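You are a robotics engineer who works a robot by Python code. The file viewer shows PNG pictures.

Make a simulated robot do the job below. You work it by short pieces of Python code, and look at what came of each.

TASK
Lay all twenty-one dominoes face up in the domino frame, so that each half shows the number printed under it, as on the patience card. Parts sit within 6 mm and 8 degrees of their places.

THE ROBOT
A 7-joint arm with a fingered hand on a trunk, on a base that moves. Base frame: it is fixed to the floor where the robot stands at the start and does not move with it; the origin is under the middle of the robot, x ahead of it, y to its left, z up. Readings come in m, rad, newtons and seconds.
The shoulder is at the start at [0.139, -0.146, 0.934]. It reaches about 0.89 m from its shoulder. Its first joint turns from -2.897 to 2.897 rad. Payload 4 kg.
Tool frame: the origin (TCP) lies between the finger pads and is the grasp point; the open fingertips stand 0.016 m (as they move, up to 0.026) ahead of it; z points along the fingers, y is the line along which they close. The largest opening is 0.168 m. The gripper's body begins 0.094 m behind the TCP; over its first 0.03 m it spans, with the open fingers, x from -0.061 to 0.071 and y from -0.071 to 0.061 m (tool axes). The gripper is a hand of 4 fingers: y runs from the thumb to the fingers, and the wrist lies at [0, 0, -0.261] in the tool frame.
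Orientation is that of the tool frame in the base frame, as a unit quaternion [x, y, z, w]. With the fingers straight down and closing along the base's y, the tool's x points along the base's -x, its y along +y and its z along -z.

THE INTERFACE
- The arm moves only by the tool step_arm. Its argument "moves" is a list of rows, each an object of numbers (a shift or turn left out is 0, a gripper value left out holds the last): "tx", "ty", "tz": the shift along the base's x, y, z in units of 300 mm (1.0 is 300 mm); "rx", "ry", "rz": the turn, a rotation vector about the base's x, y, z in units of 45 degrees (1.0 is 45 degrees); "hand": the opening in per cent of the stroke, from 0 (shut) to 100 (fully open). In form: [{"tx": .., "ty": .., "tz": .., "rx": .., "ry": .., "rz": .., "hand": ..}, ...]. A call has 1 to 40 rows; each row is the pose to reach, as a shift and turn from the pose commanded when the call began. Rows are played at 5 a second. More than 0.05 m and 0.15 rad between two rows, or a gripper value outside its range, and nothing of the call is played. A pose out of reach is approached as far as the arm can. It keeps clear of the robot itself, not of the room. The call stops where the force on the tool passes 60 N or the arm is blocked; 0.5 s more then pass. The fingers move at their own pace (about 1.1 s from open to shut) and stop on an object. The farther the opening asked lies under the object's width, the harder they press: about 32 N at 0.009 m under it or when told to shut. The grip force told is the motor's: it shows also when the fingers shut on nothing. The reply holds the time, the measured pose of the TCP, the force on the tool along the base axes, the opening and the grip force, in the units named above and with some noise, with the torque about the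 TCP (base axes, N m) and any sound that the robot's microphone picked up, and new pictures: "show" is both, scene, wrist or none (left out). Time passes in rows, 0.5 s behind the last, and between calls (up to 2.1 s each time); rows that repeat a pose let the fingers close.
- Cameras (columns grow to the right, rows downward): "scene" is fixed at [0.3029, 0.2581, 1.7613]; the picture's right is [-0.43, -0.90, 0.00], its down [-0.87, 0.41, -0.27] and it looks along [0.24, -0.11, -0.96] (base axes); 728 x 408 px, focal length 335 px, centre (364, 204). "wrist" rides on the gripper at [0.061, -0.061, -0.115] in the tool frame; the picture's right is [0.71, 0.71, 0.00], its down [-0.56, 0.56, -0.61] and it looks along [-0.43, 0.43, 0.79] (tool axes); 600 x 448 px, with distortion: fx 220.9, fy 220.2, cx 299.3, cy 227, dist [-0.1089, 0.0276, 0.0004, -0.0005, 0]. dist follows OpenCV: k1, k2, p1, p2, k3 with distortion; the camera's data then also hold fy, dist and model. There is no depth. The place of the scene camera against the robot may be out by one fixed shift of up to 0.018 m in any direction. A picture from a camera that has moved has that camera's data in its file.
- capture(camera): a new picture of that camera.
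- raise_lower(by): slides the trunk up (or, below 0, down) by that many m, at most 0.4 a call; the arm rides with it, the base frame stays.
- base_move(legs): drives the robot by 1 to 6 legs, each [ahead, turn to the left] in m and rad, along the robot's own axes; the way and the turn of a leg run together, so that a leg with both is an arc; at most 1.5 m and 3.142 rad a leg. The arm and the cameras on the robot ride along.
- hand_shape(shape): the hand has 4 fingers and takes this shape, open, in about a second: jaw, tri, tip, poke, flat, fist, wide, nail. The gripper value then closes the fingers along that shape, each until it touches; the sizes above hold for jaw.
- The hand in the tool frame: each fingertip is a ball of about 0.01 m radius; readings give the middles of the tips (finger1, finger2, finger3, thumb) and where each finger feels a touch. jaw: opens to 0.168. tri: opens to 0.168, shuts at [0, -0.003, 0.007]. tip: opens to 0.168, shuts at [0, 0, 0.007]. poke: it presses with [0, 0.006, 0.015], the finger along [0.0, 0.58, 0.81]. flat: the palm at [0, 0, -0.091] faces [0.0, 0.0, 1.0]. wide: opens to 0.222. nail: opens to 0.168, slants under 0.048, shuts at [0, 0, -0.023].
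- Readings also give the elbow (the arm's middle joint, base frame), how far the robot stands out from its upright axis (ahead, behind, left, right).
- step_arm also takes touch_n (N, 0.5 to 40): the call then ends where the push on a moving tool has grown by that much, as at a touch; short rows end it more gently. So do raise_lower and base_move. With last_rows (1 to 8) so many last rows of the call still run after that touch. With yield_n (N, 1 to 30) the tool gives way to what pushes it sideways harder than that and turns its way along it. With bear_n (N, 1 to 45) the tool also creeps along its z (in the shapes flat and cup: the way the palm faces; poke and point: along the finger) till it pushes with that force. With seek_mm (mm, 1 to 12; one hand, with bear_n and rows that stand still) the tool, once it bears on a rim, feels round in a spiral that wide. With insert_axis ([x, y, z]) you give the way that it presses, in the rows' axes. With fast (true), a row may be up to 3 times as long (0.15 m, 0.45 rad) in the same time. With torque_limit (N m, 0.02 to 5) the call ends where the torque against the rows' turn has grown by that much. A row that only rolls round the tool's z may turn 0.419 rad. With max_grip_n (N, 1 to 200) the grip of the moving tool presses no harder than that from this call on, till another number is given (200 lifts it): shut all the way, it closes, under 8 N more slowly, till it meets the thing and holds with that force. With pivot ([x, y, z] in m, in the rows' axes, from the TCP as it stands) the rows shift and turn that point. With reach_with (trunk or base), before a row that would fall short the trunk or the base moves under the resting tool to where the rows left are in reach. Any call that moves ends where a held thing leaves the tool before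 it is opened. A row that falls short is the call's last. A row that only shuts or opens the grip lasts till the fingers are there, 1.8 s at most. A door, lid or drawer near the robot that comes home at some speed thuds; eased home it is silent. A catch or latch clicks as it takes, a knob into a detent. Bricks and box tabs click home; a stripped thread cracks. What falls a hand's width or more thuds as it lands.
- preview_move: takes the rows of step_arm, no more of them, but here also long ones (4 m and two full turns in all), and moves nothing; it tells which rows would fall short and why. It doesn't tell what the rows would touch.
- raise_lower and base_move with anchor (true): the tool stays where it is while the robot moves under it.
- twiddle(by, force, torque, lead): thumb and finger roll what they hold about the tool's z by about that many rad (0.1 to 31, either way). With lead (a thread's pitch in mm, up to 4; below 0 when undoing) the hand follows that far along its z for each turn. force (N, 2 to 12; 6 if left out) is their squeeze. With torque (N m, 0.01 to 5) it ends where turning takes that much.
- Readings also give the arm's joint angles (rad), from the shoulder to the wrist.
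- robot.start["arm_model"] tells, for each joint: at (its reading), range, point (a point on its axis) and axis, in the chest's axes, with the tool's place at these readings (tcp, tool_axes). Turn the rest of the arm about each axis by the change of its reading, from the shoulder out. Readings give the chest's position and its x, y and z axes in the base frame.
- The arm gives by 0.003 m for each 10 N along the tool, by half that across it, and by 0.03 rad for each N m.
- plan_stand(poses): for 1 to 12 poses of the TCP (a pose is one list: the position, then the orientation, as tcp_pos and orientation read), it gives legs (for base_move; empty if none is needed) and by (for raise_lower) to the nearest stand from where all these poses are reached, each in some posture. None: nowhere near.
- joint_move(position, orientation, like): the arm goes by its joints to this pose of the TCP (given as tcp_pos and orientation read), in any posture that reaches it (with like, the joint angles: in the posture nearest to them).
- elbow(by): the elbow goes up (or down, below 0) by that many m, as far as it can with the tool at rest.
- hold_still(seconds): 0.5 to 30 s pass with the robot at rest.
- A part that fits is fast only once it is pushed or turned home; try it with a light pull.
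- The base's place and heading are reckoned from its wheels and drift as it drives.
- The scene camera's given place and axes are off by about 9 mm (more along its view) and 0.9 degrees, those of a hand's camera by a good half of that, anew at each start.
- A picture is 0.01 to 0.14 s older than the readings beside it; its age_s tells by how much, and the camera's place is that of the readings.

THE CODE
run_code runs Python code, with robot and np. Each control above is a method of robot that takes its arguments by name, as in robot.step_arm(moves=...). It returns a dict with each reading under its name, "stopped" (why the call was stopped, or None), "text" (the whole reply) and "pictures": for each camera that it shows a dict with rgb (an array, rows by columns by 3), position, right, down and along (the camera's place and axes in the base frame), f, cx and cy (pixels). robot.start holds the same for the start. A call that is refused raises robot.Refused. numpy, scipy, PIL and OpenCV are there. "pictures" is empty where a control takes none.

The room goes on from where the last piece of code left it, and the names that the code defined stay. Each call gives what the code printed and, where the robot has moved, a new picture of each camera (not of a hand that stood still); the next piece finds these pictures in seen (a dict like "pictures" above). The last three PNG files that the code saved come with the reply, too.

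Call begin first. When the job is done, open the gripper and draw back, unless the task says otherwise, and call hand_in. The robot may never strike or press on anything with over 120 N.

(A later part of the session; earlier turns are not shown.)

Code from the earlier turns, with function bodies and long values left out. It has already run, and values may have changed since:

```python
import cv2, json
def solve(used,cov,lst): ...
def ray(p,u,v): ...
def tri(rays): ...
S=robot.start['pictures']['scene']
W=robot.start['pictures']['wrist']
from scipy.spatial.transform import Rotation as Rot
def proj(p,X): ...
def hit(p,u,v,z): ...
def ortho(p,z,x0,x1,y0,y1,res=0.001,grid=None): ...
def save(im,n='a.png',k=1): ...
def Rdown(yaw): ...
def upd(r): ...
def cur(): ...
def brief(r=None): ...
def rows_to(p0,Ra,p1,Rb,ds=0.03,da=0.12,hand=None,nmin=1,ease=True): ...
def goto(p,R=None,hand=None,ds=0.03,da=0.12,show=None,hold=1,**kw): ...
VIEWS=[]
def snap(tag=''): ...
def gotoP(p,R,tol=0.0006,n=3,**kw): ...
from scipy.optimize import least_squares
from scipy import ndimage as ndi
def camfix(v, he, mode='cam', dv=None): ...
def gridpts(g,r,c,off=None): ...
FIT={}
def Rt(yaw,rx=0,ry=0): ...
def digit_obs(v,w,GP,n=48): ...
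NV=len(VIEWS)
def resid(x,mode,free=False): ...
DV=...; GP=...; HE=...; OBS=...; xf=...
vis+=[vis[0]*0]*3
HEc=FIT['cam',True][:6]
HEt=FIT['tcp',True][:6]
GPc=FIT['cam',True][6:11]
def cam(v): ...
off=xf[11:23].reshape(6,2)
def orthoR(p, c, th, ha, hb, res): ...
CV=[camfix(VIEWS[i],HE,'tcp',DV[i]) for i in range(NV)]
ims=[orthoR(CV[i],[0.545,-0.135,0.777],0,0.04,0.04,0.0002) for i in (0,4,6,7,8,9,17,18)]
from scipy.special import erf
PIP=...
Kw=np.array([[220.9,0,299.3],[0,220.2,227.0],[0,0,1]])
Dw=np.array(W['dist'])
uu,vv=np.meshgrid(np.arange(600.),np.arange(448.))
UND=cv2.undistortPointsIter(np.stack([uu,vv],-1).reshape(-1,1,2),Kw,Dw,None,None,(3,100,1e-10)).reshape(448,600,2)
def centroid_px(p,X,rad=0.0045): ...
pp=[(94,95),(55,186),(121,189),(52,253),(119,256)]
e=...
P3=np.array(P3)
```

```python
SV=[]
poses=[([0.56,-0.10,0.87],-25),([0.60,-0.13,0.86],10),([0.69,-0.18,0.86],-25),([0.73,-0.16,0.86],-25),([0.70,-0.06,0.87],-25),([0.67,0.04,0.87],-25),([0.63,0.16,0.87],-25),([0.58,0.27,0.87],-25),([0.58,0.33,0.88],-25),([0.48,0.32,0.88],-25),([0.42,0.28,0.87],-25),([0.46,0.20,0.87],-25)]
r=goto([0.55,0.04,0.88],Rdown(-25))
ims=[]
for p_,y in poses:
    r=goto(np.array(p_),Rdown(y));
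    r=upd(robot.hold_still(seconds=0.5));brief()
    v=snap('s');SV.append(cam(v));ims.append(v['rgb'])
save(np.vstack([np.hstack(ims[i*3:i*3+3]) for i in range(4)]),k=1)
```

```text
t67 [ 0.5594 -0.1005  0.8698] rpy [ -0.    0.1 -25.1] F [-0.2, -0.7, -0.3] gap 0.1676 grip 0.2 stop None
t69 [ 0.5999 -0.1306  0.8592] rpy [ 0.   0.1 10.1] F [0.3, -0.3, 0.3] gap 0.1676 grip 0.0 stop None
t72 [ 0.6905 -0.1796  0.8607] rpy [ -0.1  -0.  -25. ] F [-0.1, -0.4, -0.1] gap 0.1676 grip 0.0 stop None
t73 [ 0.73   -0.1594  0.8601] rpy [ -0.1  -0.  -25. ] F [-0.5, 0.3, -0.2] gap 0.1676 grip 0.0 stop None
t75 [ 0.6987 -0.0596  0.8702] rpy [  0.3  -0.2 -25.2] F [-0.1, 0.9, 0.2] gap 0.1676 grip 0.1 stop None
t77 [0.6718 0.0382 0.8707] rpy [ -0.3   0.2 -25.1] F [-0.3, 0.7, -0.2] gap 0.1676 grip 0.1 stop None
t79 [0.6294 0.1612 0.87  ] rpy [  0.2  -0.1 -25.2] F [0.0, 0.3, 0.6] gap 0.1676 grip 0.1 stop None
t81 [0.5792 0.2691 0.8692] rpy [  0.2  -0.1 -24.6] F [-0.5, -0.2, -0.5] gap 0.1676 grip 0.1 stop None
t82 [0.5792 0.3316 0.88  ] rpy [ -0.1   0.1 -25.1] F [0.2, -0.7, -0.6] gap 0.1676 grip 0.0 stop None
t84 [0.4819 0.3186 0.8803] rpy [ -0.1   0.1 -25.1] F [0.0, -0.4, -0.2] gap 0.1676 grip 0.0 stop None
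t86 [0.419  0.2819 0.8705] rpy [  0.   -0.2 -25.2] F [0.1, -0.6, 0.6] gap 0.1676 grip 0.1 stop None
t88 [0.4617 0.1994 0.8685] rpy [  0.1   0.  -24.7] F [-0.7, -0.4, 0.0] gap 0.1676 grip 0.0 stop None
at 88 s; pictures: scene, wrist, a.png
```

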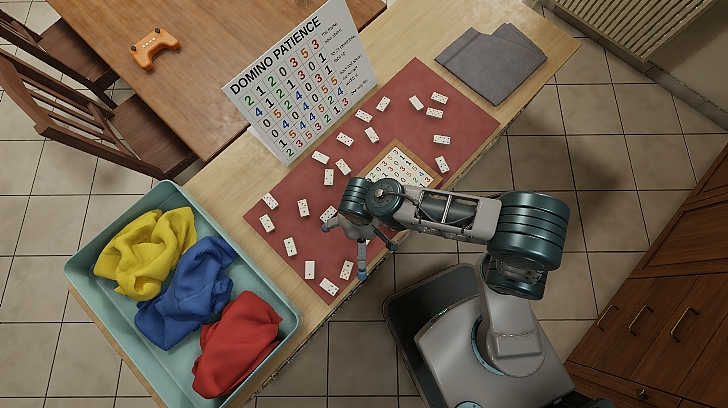

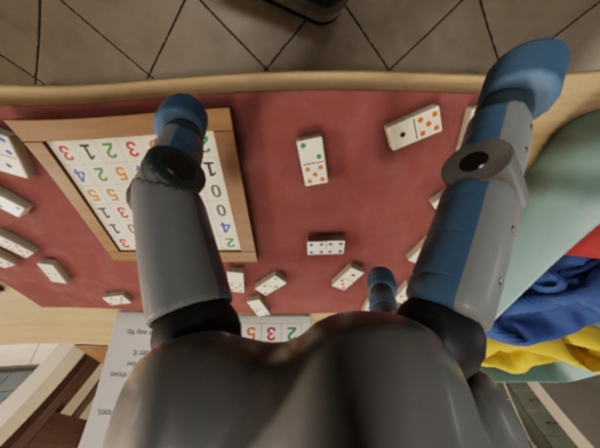

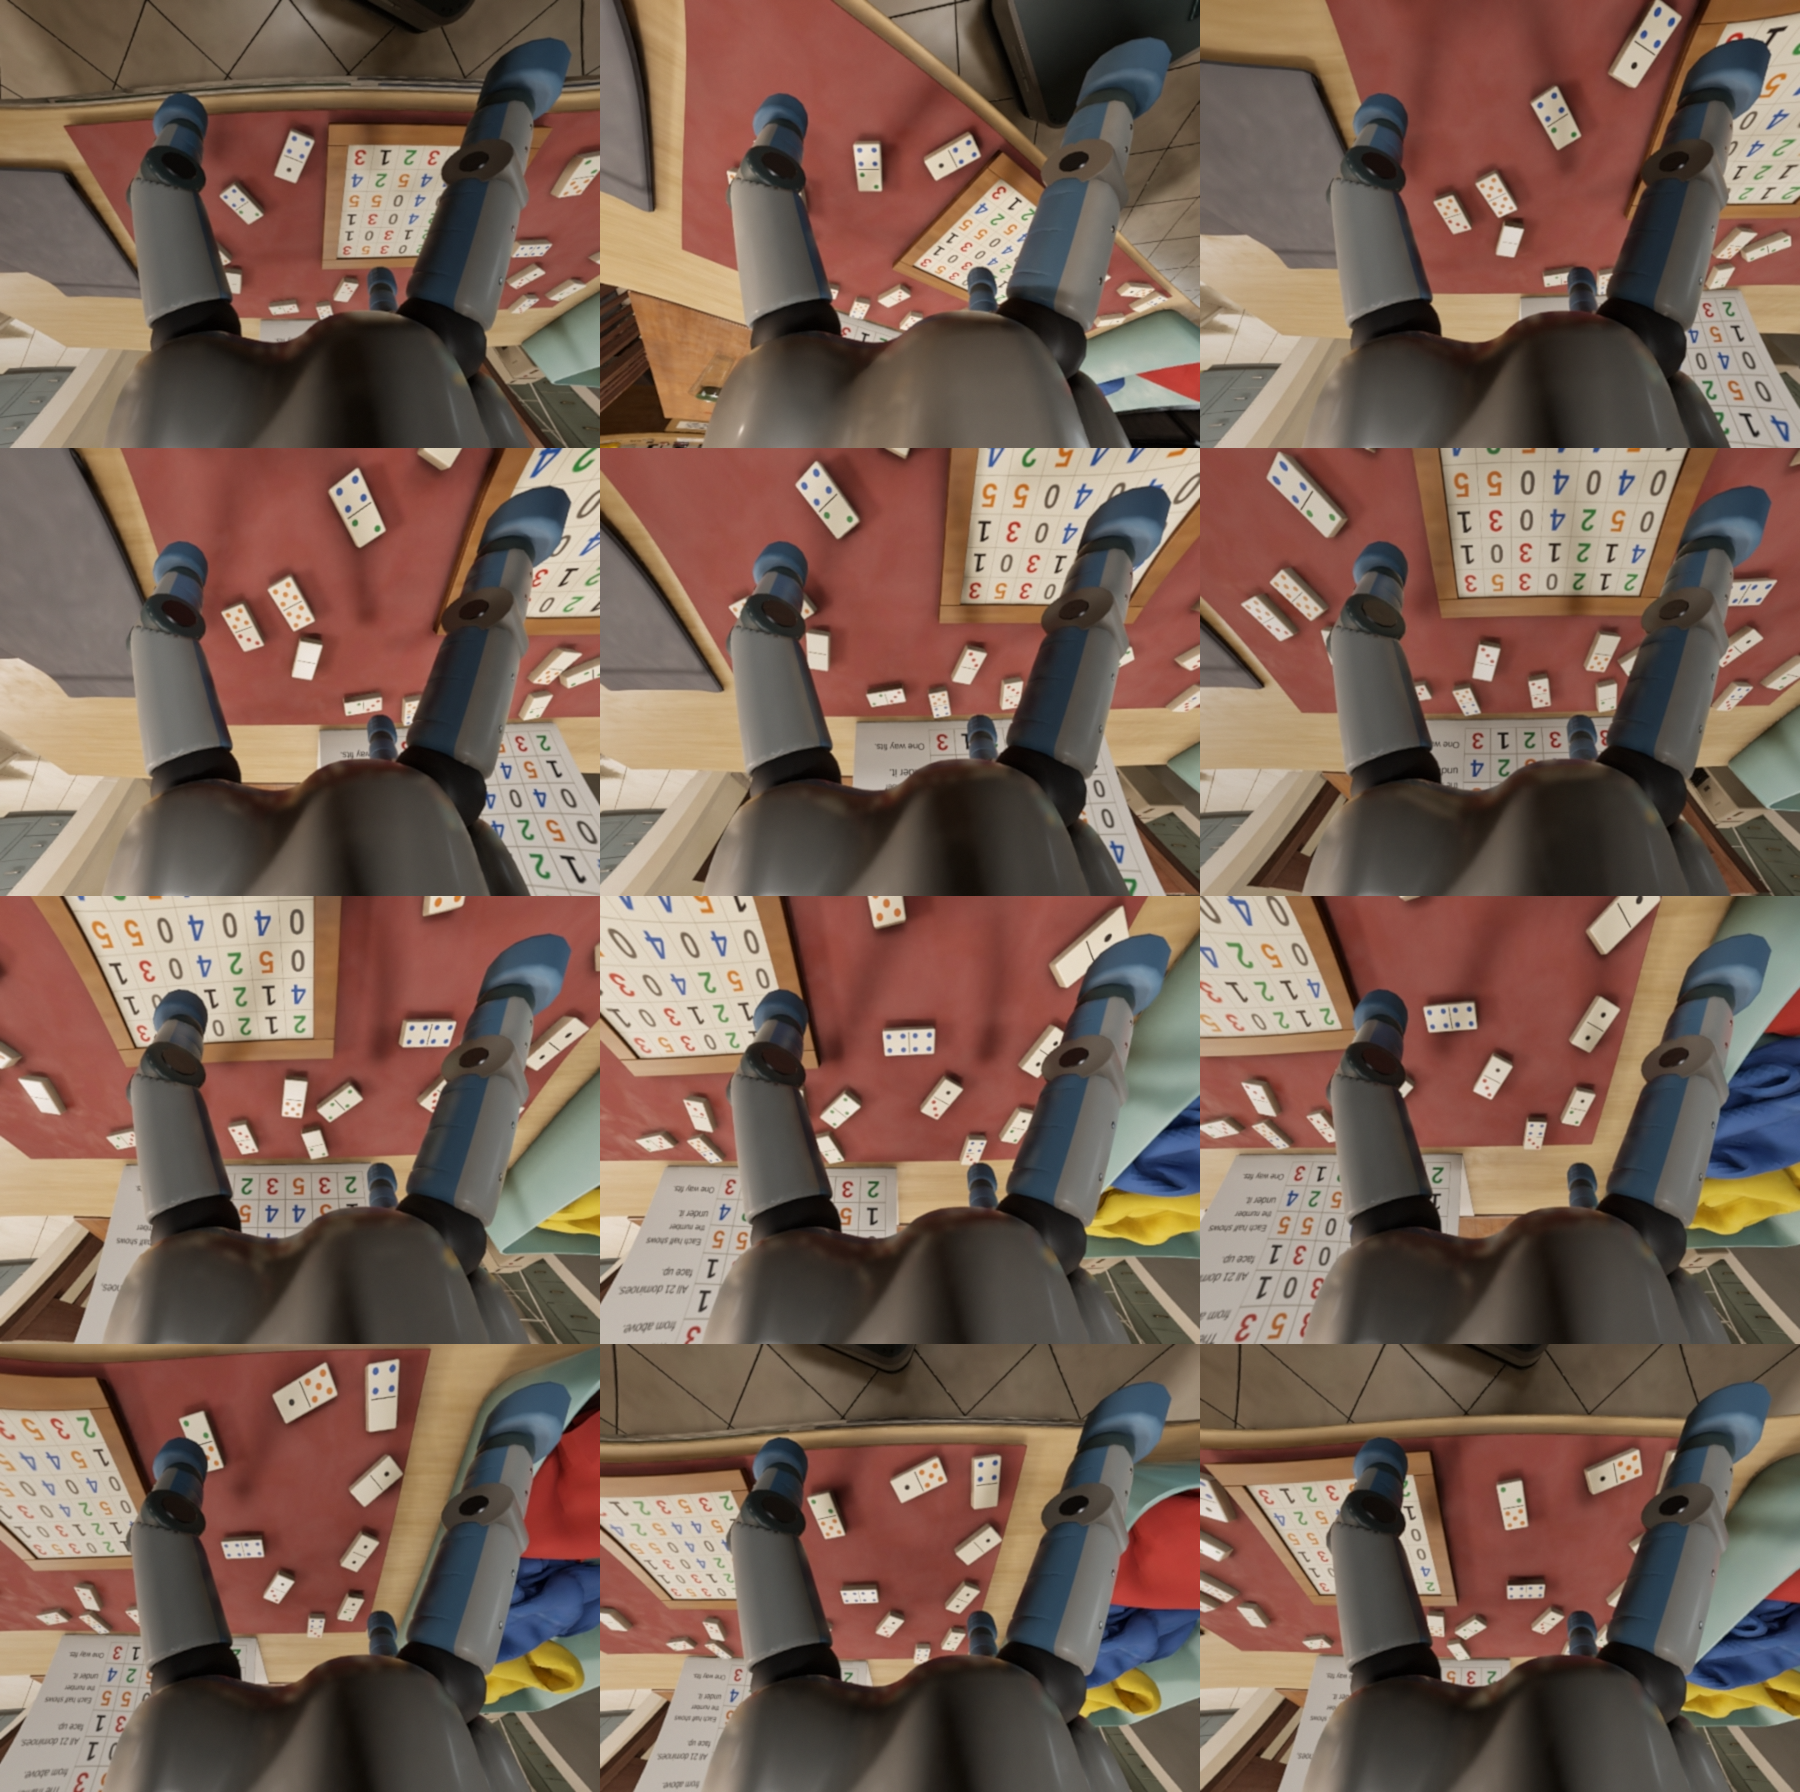

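```python
HM=np.ones((448,600),np.uint8)
for poly in ([(150,125),(160,96),(185,88),(210,105),(212,190),(236,298),(246,335),(290,335),(320,312),(366,306),(364,270),(380,262),(398,274),(402,300),(418,245),(440,190),(438,160),(458,135),(476,90),(490,58),(520,38),(562,33),(576,55),(562,95),(537,125),(532,205),(500,325),(492,375),(520,448),(98,448),(112,385),(145,340),(127,200),(130,178),(145,150)],):
    cv2.fillPoly(HM,[np.array(poly,np.int32)],0)
def mosaic(views,z,x0,x1,y0,y1,res):
    xs=np.arange(x1,x0,-res);ys=np.arange(y1,y0,-res)
    X=np.stack(list(np.meshgrid(xs,ys,indexing='ij'))+[np.full((len(xs),len(ys)),z)],-1)
    acc=np.zeros(X.shape);ws=np.zeros(X.shape[:2])+1e-30
    for p in views:
        uv=proj(p,X).astype(np.float32)
        im=cv2.remap(p['rgb'],uv[...,0],uv[...,1],cv2.INTER_CUBIC)
        m=cv2.remap(HM,uv[...,0],uv[...,1],cv2.INTER_NEAREST)
        d=np.linalg.norm(X-p['position'],axis=-1);w=m*(0.2/d)**30
        acc+=im*w[...,None];ws+=w
    return (acc/ws[...,None]).astype(np.uint8)
res=0.0005;x0,x1,y0,y1=0.30,0.92,-0.32,0.55
im=mosaic(SV+CV,0.7745,x0,x1,y0,y1,res)
mn=cv2.GaussianBlur(im.min(-1),(0,0),1.5)
m=ndi.binary_fill_holes(cv2.morphologyEx((mn>150).astype(np.uint8),cv2.MORPH_CLOSE,np.ones((7,7))))
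lab,n=ndi.label(m);D0=[]
im2=im.copy()
for i in range(1,n+1):
    pts=np.argwhere(lab==i)
    if 3300<len(pts)<6500:
        (cy,cx),(w,h),a=cv2.minAreaRect(pts.astype(np.float32))
        ev,evec=np.linalg.eigh(np.cov(pts.T));d=-evec[:,1];th=np.arctan2(d[1],d[0])
        if np.cos(th)<0: th=(th+2*np.pi)%(2*np.pi)-np.pi
        D0.append([x1-cy*res,y1-cx*res,th]);print(len(D0)-1,np.round(D0[-1][:2],4),round(np.degrees(th)),round(w*res*1000,1),round(h*res*1000,1))
        cv2.putText(im2,str(len(D0)-1),(int(cx)+35,int(cy)),0,0.9,(0,255,255),2)
save(im2)
```

```text
0 [ 0.8197 -0.0418] -57 23.8 49.2
1 [0.8069 0.0336] 34 47.8 23.4
2 [ 0.7783 -0.1405] 8 49.0 24.5
3 [ 0.7624 -0.2163] 40 48.4 23.6
4 [0.7577 0.1214] 32 48.7 24.2
5 [0.736  0.0383] 6 48.4 24.2
6 [0.7341 0.2154] 37 48.5 23.9
7 [ 0.7215 -0.1768] 49 48.9 24.1
8 [0.6754 0.1647] 12 48.9 24.2
9 [0.6672 0.4071] 14 48.1 24.2
10 [0.6637 0.2177] -27 23.9 48.5
11 [ 0.6288 -0.1531] 56 48.5 23.5
12 [0.6074 0.4394] 7 48.1 24.0
13 [0.6056 0.3251] -10 24.1 48.6
14 [ 0.5546 -0.1147] -3 24.7 49.0
15 [0.5569 0.2654] -67 23.8 49.0
16 [0.4533 0.2044] 30 48.9 23.5
17 [0.4307 0.3768] -22 23.2 47.8
18 [0.386  0.2828] -43 23.6 48.0
19 [0.365  0.3453] 30 48.2 23.4
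at 88 s; pictures: a.png
```

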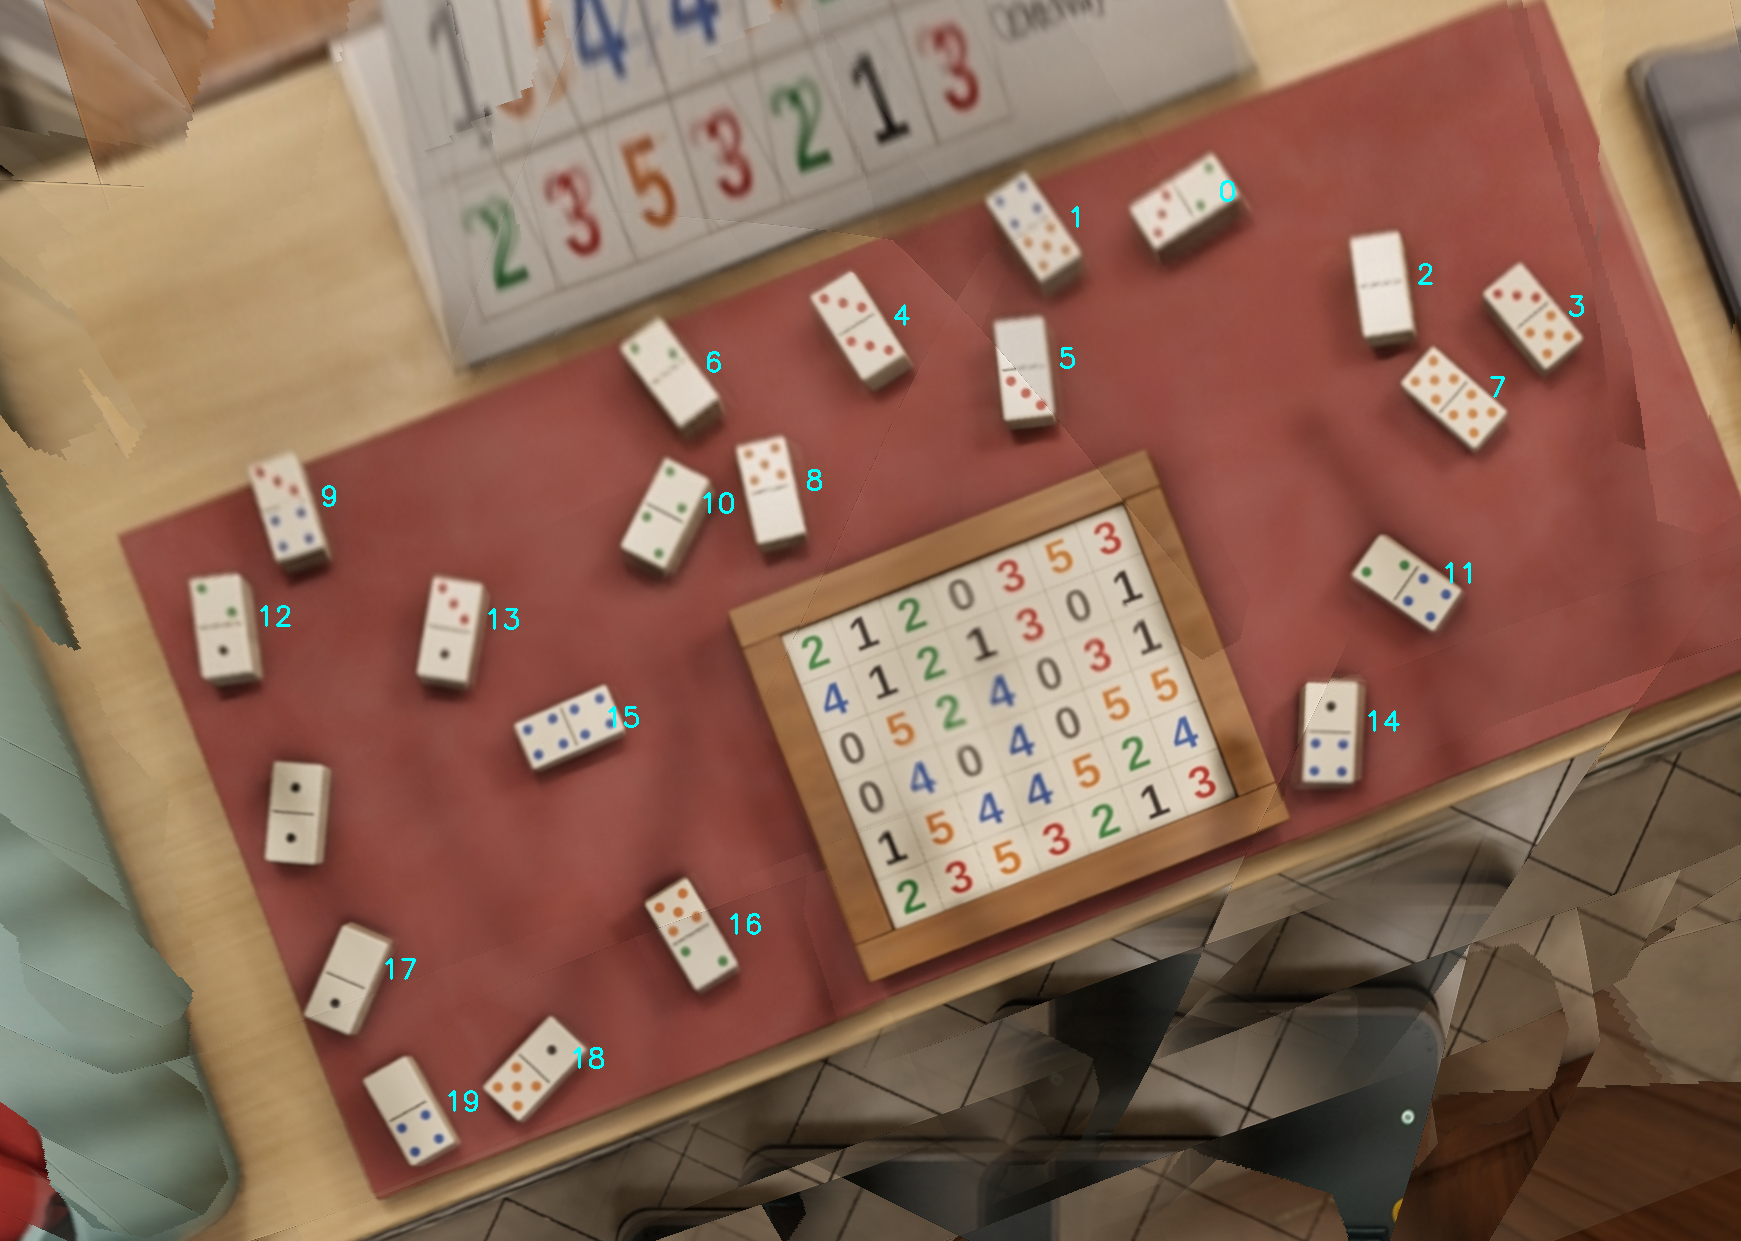

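```python
vals=[(2,3),(4,5),(0,0),(3,5),(3,3),(0,3),(2,0),(5,5),(5,0),(3,4),(2,2),(2,4),(2,1),(3,1),(1,4),(4,4),(5,2),(0,1),(1,5),(0,4),(1,1)]
D0.append([0.5135,0.401,np.radians(-5)])
DOM={tuple(sorted(v)):dict(v=v,pose=np.array(d),z=0.7745,placed=False) for v,d in zip(vals,D0)}
print(len(DOM))
sp=[(653,415),(574,464),(785,411),(878,391),(500,557),(607,540),(402,630),(858,451),(492,667),(200,804),(435,708),(887,557),(188,892),(333,831),(888,657),(433,857),(567,948),(358,1078),(506,1080),(436,1147),(280,986)]
sp=np.array(sp)/4+[220,0]-0.5
XX=np.array([[d[0],d[1],0.7745] for d in D0])
def scam(x):
    M=np.stack([S['right'],S['down'],S['along']],1)@Rot.from_rotvec(x[3:]).as_matrix()
    w=dict(S);w.update(position=S['position']+x[:3],right=M[:,0],down=M[:,1],along=M[:,2]);return w
s_=least_squares(lambda x:np.r_[(proj(scam(x),XX)-sp).ravel(),x[:3]/0.015*0.3,x[3:]/0.015*0.3],np.zeros(6));SX=s_.x;SC=scam(SX);print(SX,np.abs(s_.fun).max())
# card corners in scene
bl=np.array([220+268/4,664/4]);br=np.array([220+632/4,335/4]);tl=np.array([220+6/4,354/4])
BL=hit(SC,*bl,0.764);BR=hit(SC,*br,0.764);print(BL,BR)
e=(BR-BL)/np.linalg.norm(BR-BL);o,d=ray(SC,*tl);TL=o+d*((BL-o)@e)/(d@e);print(TL,np.degrees(np.arctan2(np.linalg.norm((TL-BL)[:2]),(TL-BL)[2])))
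save(np.hstack([SV[9]['rgb'],SV[8]['rgb']]),k=1.6)
save(S['rgb'][150:408,40:360],'b.png',k=4)
```

```text
21
[-0.00745492  0.00314114 -0.02509263 -0.00219928 -0.00870195 -0.00769532] 0.7609967437469436
[0.75323515 0.31995983 0.764     ] [ 0.89903516 -0.06282532  0.764     ]
[0.91129106 0.38016214 0.99545414] 36.15713473334344
at 88 s; pictures: a.png, b.png
```

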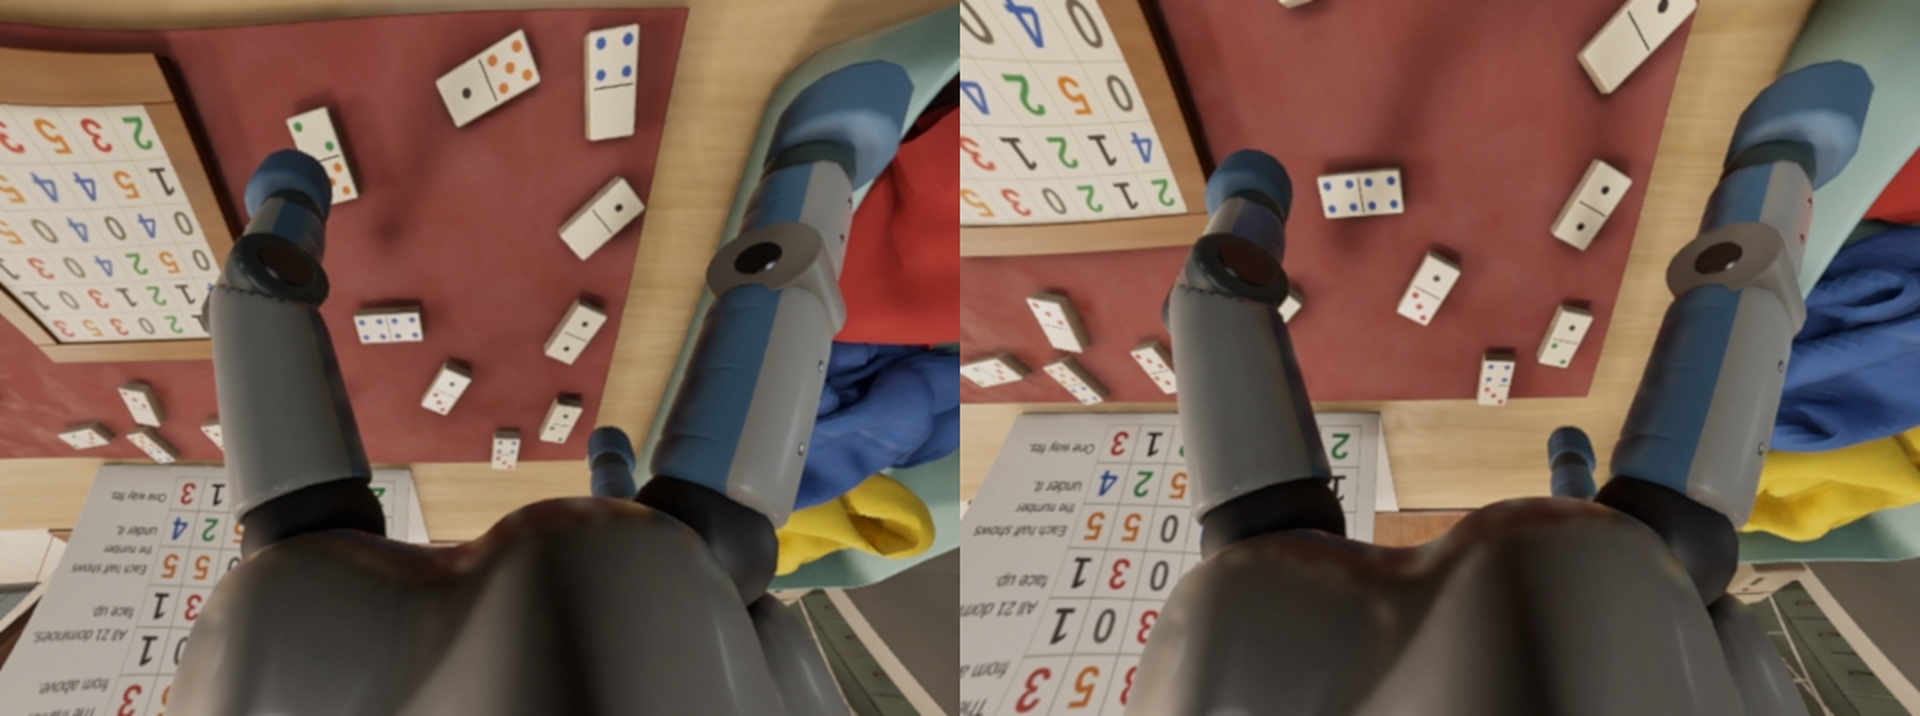

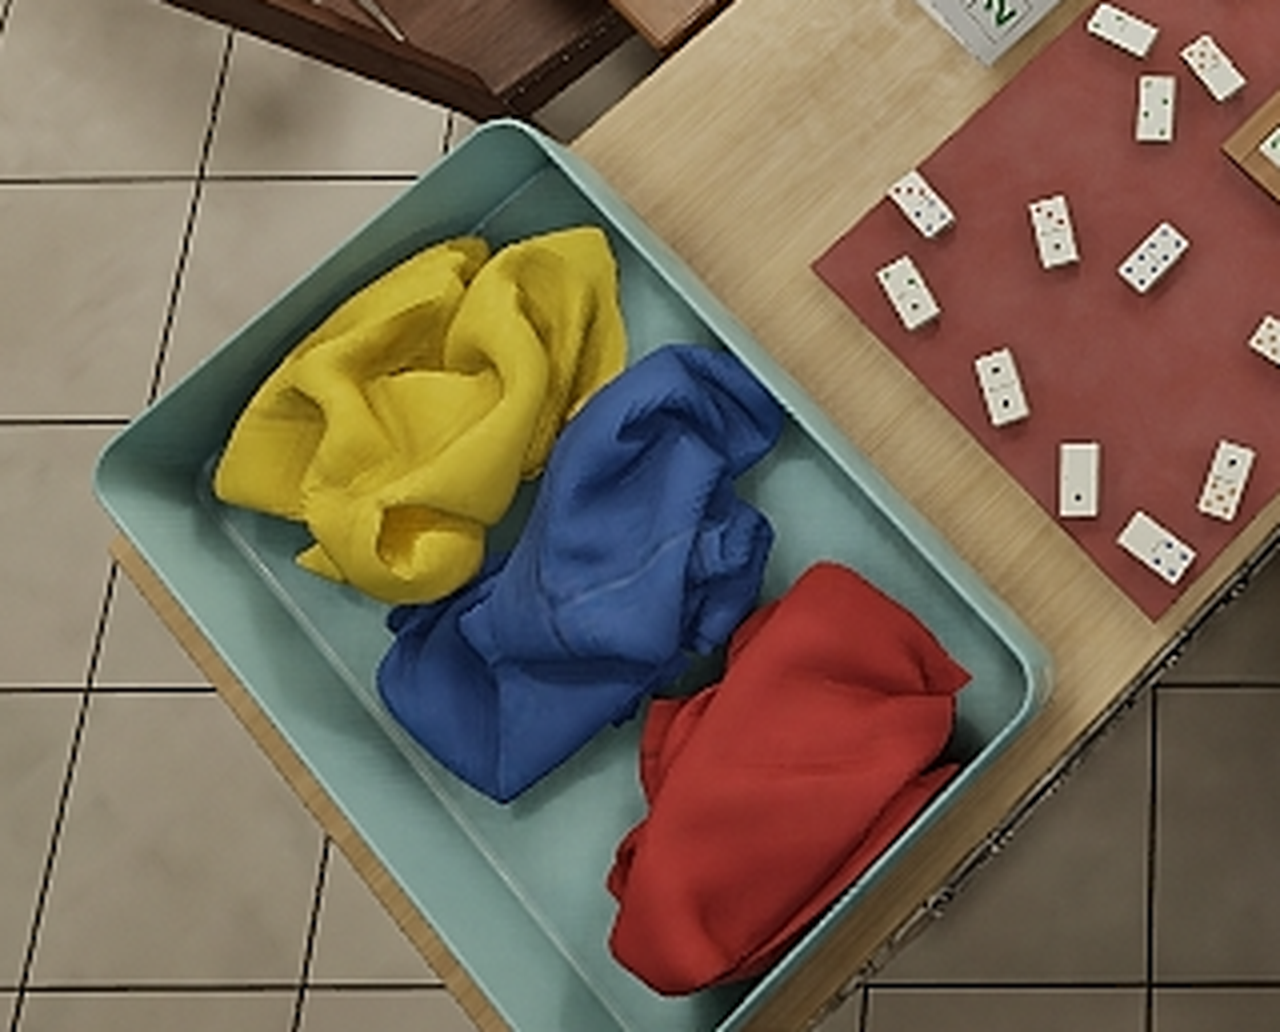

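```python
TH=GP[3];EA=np.array([np.cos(TH),np.sin(TH),0]);EB=np.array([-np.sin(TH),np.cos(TH),0]);C0=GP[:3].copy()
def ab(p):
    p=np.asarray(p);d=p[...,:2]-C0[:2];return np.stack([d@EA[:2],d@EB[:2]],-1)
def W3(a,b,z): return np.array([*(C0+a*EA+b*EB)[:2],z])
def sb(u,v): return (40+u/4-.5,150+v/4-.5)
for q in [(570,148),(800,385),(1040,635)]: print('base',ab(hit(SC,*sb(*q),0.763)))
for z in (0.85,0.88,0.9):
    print(z,[ab(hit(SC,*sb(*q),z)).round(3) for q in [(545,145),(790,410),(1025,665)]])
print('card',ab(BL),ab(BR),ab(TL))
for k,d in DOM.items(): print(k,d['v'],ab(d['pose']).round(3),round(np.degrees(d['pose'][2]-TH)))
for q in [(1100,70),(1178,560)]:pass
print(ab(hit(SC,500.5,122.5,0.764)),ab(hit(SC,415,56.5,0.764)),ab(hit(SC,243,216,0.764)),ab(hit(SC,329,305,0.764)))
print('cloth',ab(hit(SC,434,59,0.77)),ab(hit(SC,495,106,0.77)))
```

```text
base [0.46104942 0.45520119]
base [0.19432899 0.45131581]
base [-0.05915743  0.44886628]
0.85 [array([0.419, 0.452]), array([0.154, 0.453]), array([-0.075,  0.454])]
0.88 [array([0.399, 0.447]), array([0.143, 0.448]), array([-0.079,  0.449])]
0.9 [array([0.386, 0.443]), array([0.136, 0.444]), array([-0.081,  0.445])]
card [0.27760208 0.18651719] [ 0.27504671 -0.22308699] [0.44673184 0.18546205]
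(2, 3) (2, 3) [ 0.209 -0.175] -78
(4, 5) (4, 5) [ 0.224 -0.1  ] 13
(0, 0) (0, 0) [ 0.134 -0.252] -13
(3, 5) (3, 5) [ 0.092 -0.317] 18
(3, 3) (3, 3) [ 0.21 -0.  ] 11
(0, 3) (0, 3) [ 0.16 -0.07] -15
(0, 2) (2, 0) [0.222 0.096] 16
(5, 5) (5, 5) [ 0.068 -0.265] 28
(0, 5) (5, 0) [0.149 0.07 ] -9
(3, 4) (3, 4) [0.229 0.299] -7
(2, 2) (2, 2) [0.157 0.124] -49
(2, 4) (2, 4) [-0.01 -0.21] 35
(1, 2) (2, 1) [0.185 0.351] -14
(1, 3) (3, 1) [0.142 0.245] -32
(1, 4) (1, 4) [-0.065 -0.147] -24
(4, 4) (4, 4) [0.075 0.207] -88
(2, 5) (5, 2) [-0.044  0.187] 9
(0, 1) (0, 1) [-0.002  0.356] -43
(1, 5) (1, 5) [-0.078  0.285] -65
(0, 4) (0, 4) [-0.075  0.351] 9
(1, 1) (1, 1) [0.083 0.349] -26
[-0.10788283 -0.39075642] [ 0.25718899 -0.38845962] [0.25456957 0.38588383] [-0.11203523  0.38582288]
cloth [ 0.20138509 -0.4211459 ] [-0.05878564 -0.42145537]
at 88 s; pictures: none, as the robot has not moved
```

```python
THd=np.degrees(TH)
def HP(g): return g/0.168*100
r=goto(W3(0.015,0.265,0.85),Rdown(THd-90),hand=HP(0.058));brief()
r=gotoP(W3(0.015,0.265,0.795),Rdown(THd-90));brief();print(r['fingertips'])
def descend(dz,step=0.001,touch=2.0,**kw):
    n=int(np.ceil(dz/step));rows=[{'tz':-dz*(i+1)/n/0.3} for i in range(n)]
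    return upd(robot.step_arm(moves=rows,touch_n=touch,**kw))
r=descend(0.022,0.001,2.0);print(r['text'])
r=upd(robot.hold_still(seconds=1));print(r['text'])
v=snap('touch');save(v['rgb'],k=2)
```

```text
t90 [0.4787 0.2977 0.8506] rpy [ -0.3   0.1 -68.7] F [-0.1, -0.1, -0.7] gap 0.0555 grip 0.0 stop None
t92 [0.4804 0.2978 0.7942] rpy [ -0.1  -0.3 -68.8] F [-0.6, -0.7, -0.8] gap 0.0577 grip 0.2 stop None
[[0.1242, 0.0002, -0.0135], [0.0008, 0.0382, 0.007], [-0.1244, -0.0006, -0.0136], [0.0002, -0.0383, 0.0055]]
clock: 96.1
tcp_pos: [0.4816, 0.2988, 0.7798]
orientation: [0.565, 0.825, -0.002, 0.003]
ft_force: [0.2, 0.2, 0.8]
ft_torque: [-0.02, -0.04, -0.01]
finger_gap: 0.058
grip_force: 0.1
shape: tip
fingertips: [[0.1242, 0.0002, -0.0135], [-0.0001, 0.0392, 0.0077], [-0.1244, -0.0006, -0.0136], [0.0002, -0.0383, 0.0055]]
touch: [-, [0.0041, 0.0407, 0.0182], -, -]
joint angles: [0.075, -0.963, 0.574, 1.765, 0.009, 0.805, 0.511]
elbow: [0.3355, 0.1223, 1.2143]
joints allow a turn about the tool's z of: [2.618, -3.491]
trunk travel left (down, up): [-0.498, 0.092]
robot x, y, heading: [0.003, -0.0021, -0.002]
stands out: [0.563, 0.255, 0.43, 0.267]
chest position: [-0.0002, -0.0001, 1.0127]
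chest axes: [[1.0, 0.0, 0.0], [0.0, 1.0, -0.0001], [0.0, 0.0001, 1.0]]
stopped in row 18: the force on the tool changed by as much as was asked; the commanded pose now lies on the row's line, as far along as the tool got
clock: 97.1
tcp_pos: [0.4816, 0.2988, 0.7798]
orientation: [0.564, 0.826, -0.002, 0.003]
ft_force: [0.9, 0.5, 1.0]
mean force: [0.2, 0.11, 0.61]
ft_torque: [0.02, -0.02, -0.01]
finger_gap: 0.058
grip_force: 0.1
shape: tip
fingertips: [[0.1242, 0.0002, -0.0135], [-0.0001, 0.0392, 0.0077], [-0.1244, -0.0006, -0.0136], [0.0002, -0.0383, 0.0055]]
touch: [-, [0.004, 0.0407, 0.0183], -, -]
joint angles: [0.075, -0.963, 0.574, 1.765, 0.007, 0.805, 0.511]
elbow: [0.3355, 0.1223, 1.2143]
trunk travel left (down, up): [-0.498, 0.092]
robot x, y, heading: [0.003, -0.0021, -0.002]
stands out: [0.563, 0.255, 0.43, 0.267]
chest position: [-0.0002, -0.0001, 1.0127]
chest axes: [[1.0, 0.0, 0.0], [0.0, 1.0, -0.0001], [0.0, 0.0001, 1.0]]
at 97 s; pictures: scene, wrist, a.png
```

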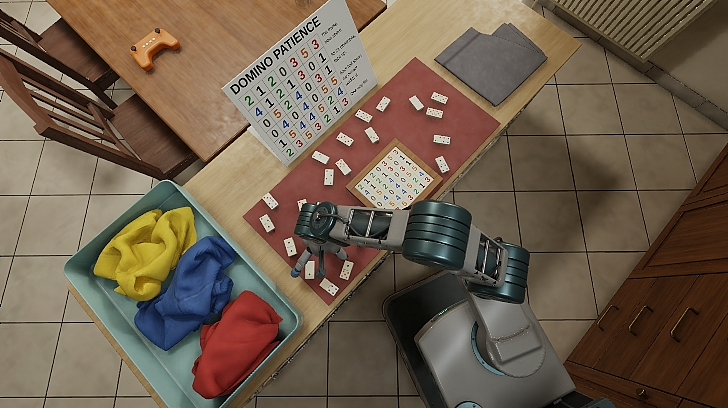

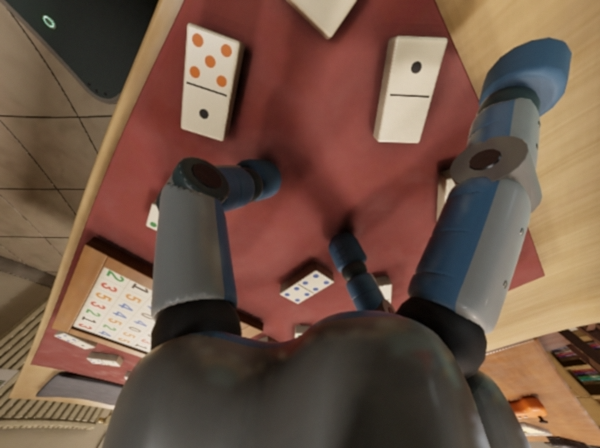

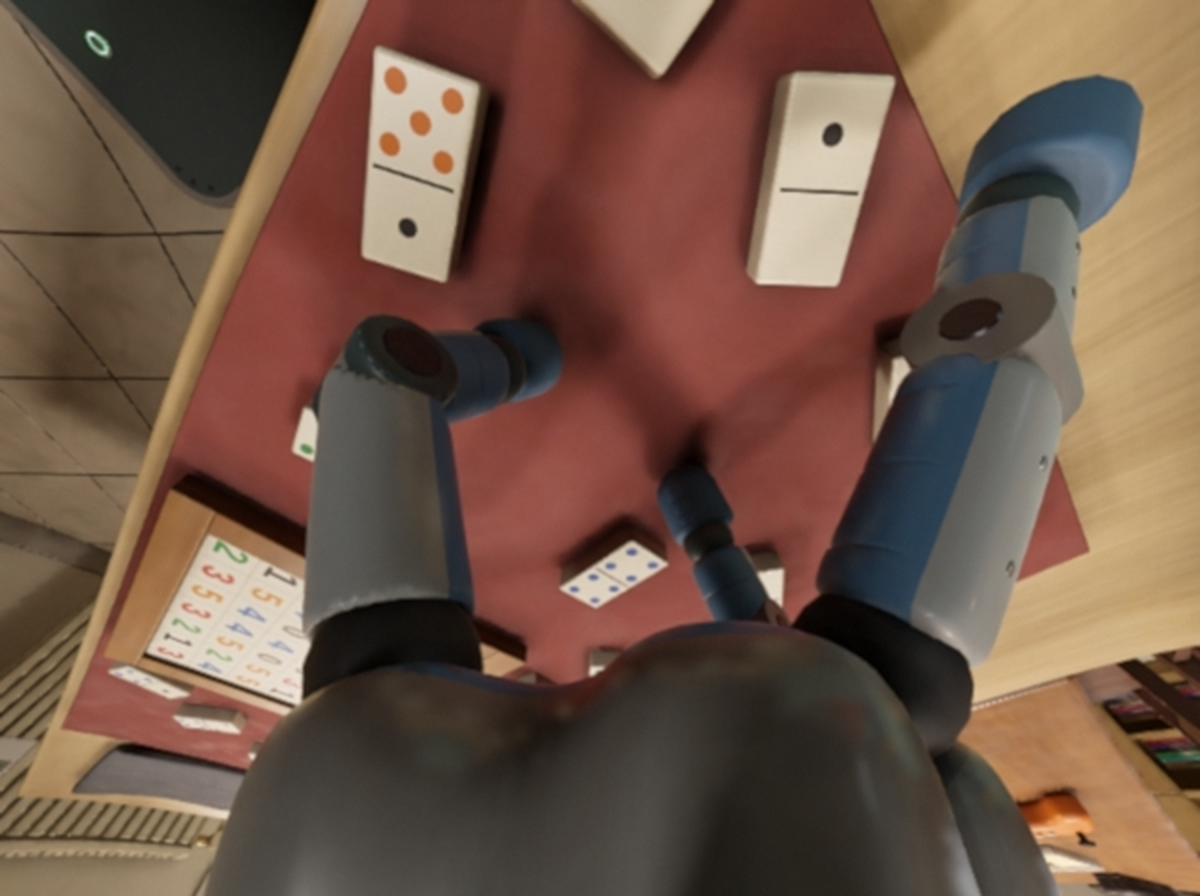

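```python
r=goto(W3(0.015,0.265,0.80),Rdown(THd-90));brief()
VT=cam(v)
DL,DW,DT=0.048,0.024,0.011;PS=0.0067;PR=0.0022
def dom_R(th,rx=0,ry=0): return (Rot.from_euler('z',th)*Rot.from_rotvec([rx,ry,0])).as_matrix()
def pips(v,PS=None):
    PS=PS or globals()['PS']
    return np.array([(s*DL/4+a*PS,b*PS) for s,n in((1,v[0]),(-1,v[1])) for a,b in PIP[n]]).reshape(-1,2)
def pip_vals(v): return [n for n in v for _ in PIP[n]]
def fitdom(p,v,pose,z,freez=False,tilt=False,mask=None,edges=(1,1,1,1),margin=0.0022,iters=2,dims=False,ret_im=False):
    """fit top face (edges, pips, line) to the picture; returns x,y,th,z,rx,ry, rms"""
    M=np.stack([p['right'],p['down'],p['along']],1);o=p['position']
    img=p['rgb'].astype(float).min(-1)
    x=np.array([pose[0],pose[1],pose[2],z,0,0,DL,DW,PS,PR,1.0])
    act=[0,1,2]+([3] if freez else [])+([4,5] if tilt else [])+([6,7,8,9] if dims else [])+[10]
    pv=np.array(pip_vals(v))
    for it in range(iters):
        c=np.array([x[0],x[1],x[3]]);Rd=dom_R(x[2],x[4],x[5])
        cs=proj(p,c+np.array([[a*.032,b*.02,0] for a in(-1,1) for b in(-1,1)])@Rd.T)
        u0,v0=np.maximum(cs.min(0).astype(int)-1,0);u1,v1=np.minimum(cs.max(0).astype(int)+2,[600,448])
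        if u1-u0<4 or v1-v0<4: return None
        U=UND[v0:v1,u0:u1];dirs=np.concatenate([U,np.ones(U.shape[:2]+(1,))],-1)@M.T
        def loc(x,dirs):
            c=np.array([x[0],x[1],x[3]]);Rd=dom_R(x[2],x[4],x[5]);d=dirs@Rd;oo=(o-c)@Rd
            return oo[:2]-d[...,:2]*(oo[2]/d[...,2:])
        L=loc(x,dirs);ga=np.hypot(*np.gradient(L[...,0]));gb=np.hypot(*np.gradient(L[...,1]))
        mg=margin*(1.6 if it==0 and iters>1 else 1)
        lim=[DL/2+(mg if edges[0] else -0.002),DL/2+(mg if edges[1] else -0.002),DW/2+(mg if edges[2] else -0.002),DW/2+(mg if edges[3] else -0.002)]
        m=(L[...,0]<lim[0])&(L[...,0]>-lim[1])&(L[...,1]<lim[2])&(L[...,1]>-lim[3])
        if mask is not None: m&=mask[v0:v1,u0:u1]>0
        if m.sum()<80: return None
        dd=dirs[m];y=img[v0:v1,u0:u1][m];ga=ga[m];gb=gb[m]
        def basis(x):
            Q=loc(x,dd);a,b=Q[:,0],Q[:,1];sa=ga*abs(x[10]);sb=gb*abs(x[10])
            Ph=lambda t:0.5*(1+erf(t/1.41421))
            e=[Ph((x[6]/2-a)/sa),Ph((x[6]/2+a)/sa),Ph((x[7]/2-b)/sb),Ph((x[7]/2+b)/sb)]
            e=[k if f else np.ones_like(k) for k,f in zip(e,edges)]
            ins=e[0]*e[1]*e[2]*e[3]
            B=[ins,ins*a/0.024,ins*b/0.012];tot=sum(1-k for k in e)+1e-9
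            B+=[(1-k)/tot*(1-ins) for k,f in zip(e,edges) if f]
            B.append(np.exp(-.5*(a/np.hypot(sa,0.0003))**2)*Ph((0.01-abs(b))/sb)*0.001/np.hypot(sa,0.0003))
            P=pips(v,x[8])
            for n in set(pv):
                t=0
                for q in P[pv==n]:
                    da,db=a-q[0],b-q[1];rr=np.hypot(da,db)+1e-9;s=np.sqrt((sa*da)**2+(sb*db)**2)/rr+1e-9
                    t=t+Ph((x[9]-rr)/s)
                B.append(t)
            return np.stack(B,1)
        def f(xa):
            xx=x.copy();xx[act]=xa;B=basis(xx)
            co=np.linalg.solve(B.T@B+1e-6*np.eye(B.shape[1]),B.T@y)
            return np.r_[B@co-y,(xx[10]-1.0)*60]
        sc=np.array([1e-3,1e-3,.03,1e-3,.05,.05,1e-3,1e-3,1e-3,1e-3,.3])[act]
        x0_=x[act].copy()
        s=least_squares(lambda t:f(x0_+t*sc),np.zeros(len(act)),loss='soft_l1',f_scale=8,diff_step=None,max_nfev=40)
        x[act]=x0_+s.x*sc
    return dict(pose=x[:3].copy(),z=x[3],tilt=x[4:6].copy(),dims=x[6:].copy(),rms=np.sqrt(np.mean(s.fun**2)),n=int(m.sum()))
def drawdom(im,p,pose,z,k=1,t=None,col=(0,255,255),tilt=(0,0),org=(0,0)):
    Rd=dom_R(pose[2],*tilt);c=np.array([pose[0],pose[1],z])
    cs=np.array([[1,1],[1,-1],[-1,-1],[-1,1],[1,1]])*[DL/2,DW/2]
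    for dz in([0] if t is None else[0,-t]):
        pts=np.concatenate([np.linspace(cs[i],cs[i+1],8) for i in range(4)])
        uv=(proj(p,c+np.c_[pts,np.full(len(pts),dz)]@Rd.T)-org+.5)*k-.5
        cv2.polylines(im,[np.round(uv*16).astype(np.int32)],False,col if dz==0 else (0,255,0),1,cv2.LINE_AA,4)
im=cv2.resize(VT['rgb'],None,fx=4,fy=4,interpolation=cv2.INTER_CUBIC)
for k in[(1,5),(1,1),(4,4)]:
    d=DOM[k];f=fitdom(VT,d['v'],d['pose'],0.7745,freez=True,iters=3);print(k,d['pose'],f)
    f2=fitdom(VT,d['v'],f['pose'],f['z'],dims=True);print(f2)
    drawdom(im,VT,f['pose'],f['z'],4,0.011)
save(im[:1300,600:1900])
```

```text
t98 [0.4789 0.2976 0.7999] rpy [ -0.    0.3 -69. ] F [-0.1, -0.7, 0.4] gap 0.058 grip 0.0 stop None
(1, 5) [ 0.38604865  0.28283786 -0.75794486] {'pose': array([ 0.38661278,  0.28451033, -0.75668549]), 'z': np.float64(0.7771223744831285), 'tilt': array([0., 0.]), 'dims': array([0.048     , 0.024     , 0.0067    , 0.0022    , 1.06344114]), 'rms': np.float64(10.658899805962696), 'n': 6586}
{'pose': array([ 0.38661054,  0.28451082, -0.7571333 ]), 'z': np.float64(0.7771223744831285), 'tilt': array([0., 0.]), 'dims': array([0.04806403, 0.02373747, 0.00666933, 0.00241918, 0.97321207]), 'rms': np.float64(9.368966922914547), 'n': 6585}
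(1, 1) [ 0.5135      0.401      -0.08726646] {'pose': array([ 0.61981914,  0.46362653, -0.39631716]), 'z': np.float64(0.6391046822892607), 'tilt': array([0., 0.]), 'dims': array([4.80000000e-02, 2.40000000e-02, 6.70000000e-03, 2.20000000e-03,
       4.77609902e+00]), 'rms': np.float64(20.314744826155607), 'n': 2045}
{'pose': array([ 0.61931812,  0.45843237, -0.37324348]), 'z': np.float64(0.6391046822892607), 'tilt': array([0., 0.]), 'dims': array([ 0.05316097,  0.00297825, -2.26881506,  0.00577301,  2.46377084]), 'rms': np.float64(16.771132890634508), 'n': 597}
(4, 4) [ 0.55691809  0.26535779 -1.16583224] {'pose': array([ 0.55180579,  0.26830078, -1.17421918]), 'z': np.float64(0.7785729928172392), 'tilt': array([0., 0.]), 'dims': array([0.048    , 0.024    , 0.0067   , 0.0022   , 0.7520874]), 'rms': np.float64(8.23111409450322), 'n': 1090}
{'pose': array([ 0.55183231,  0.26826685, -1.17411963]), 'z': np.float64(0.7785729928172392), 'tilt': array([0., 0.]), 'dims': array([0.04822918, 0.02398448, 0.00658827, 0.0015422 , 0.80406086]), 'rms': np.float64(7.405290130862166), 'n': 1088}
at 98 s; pictures: scene, wrist, a.png
```

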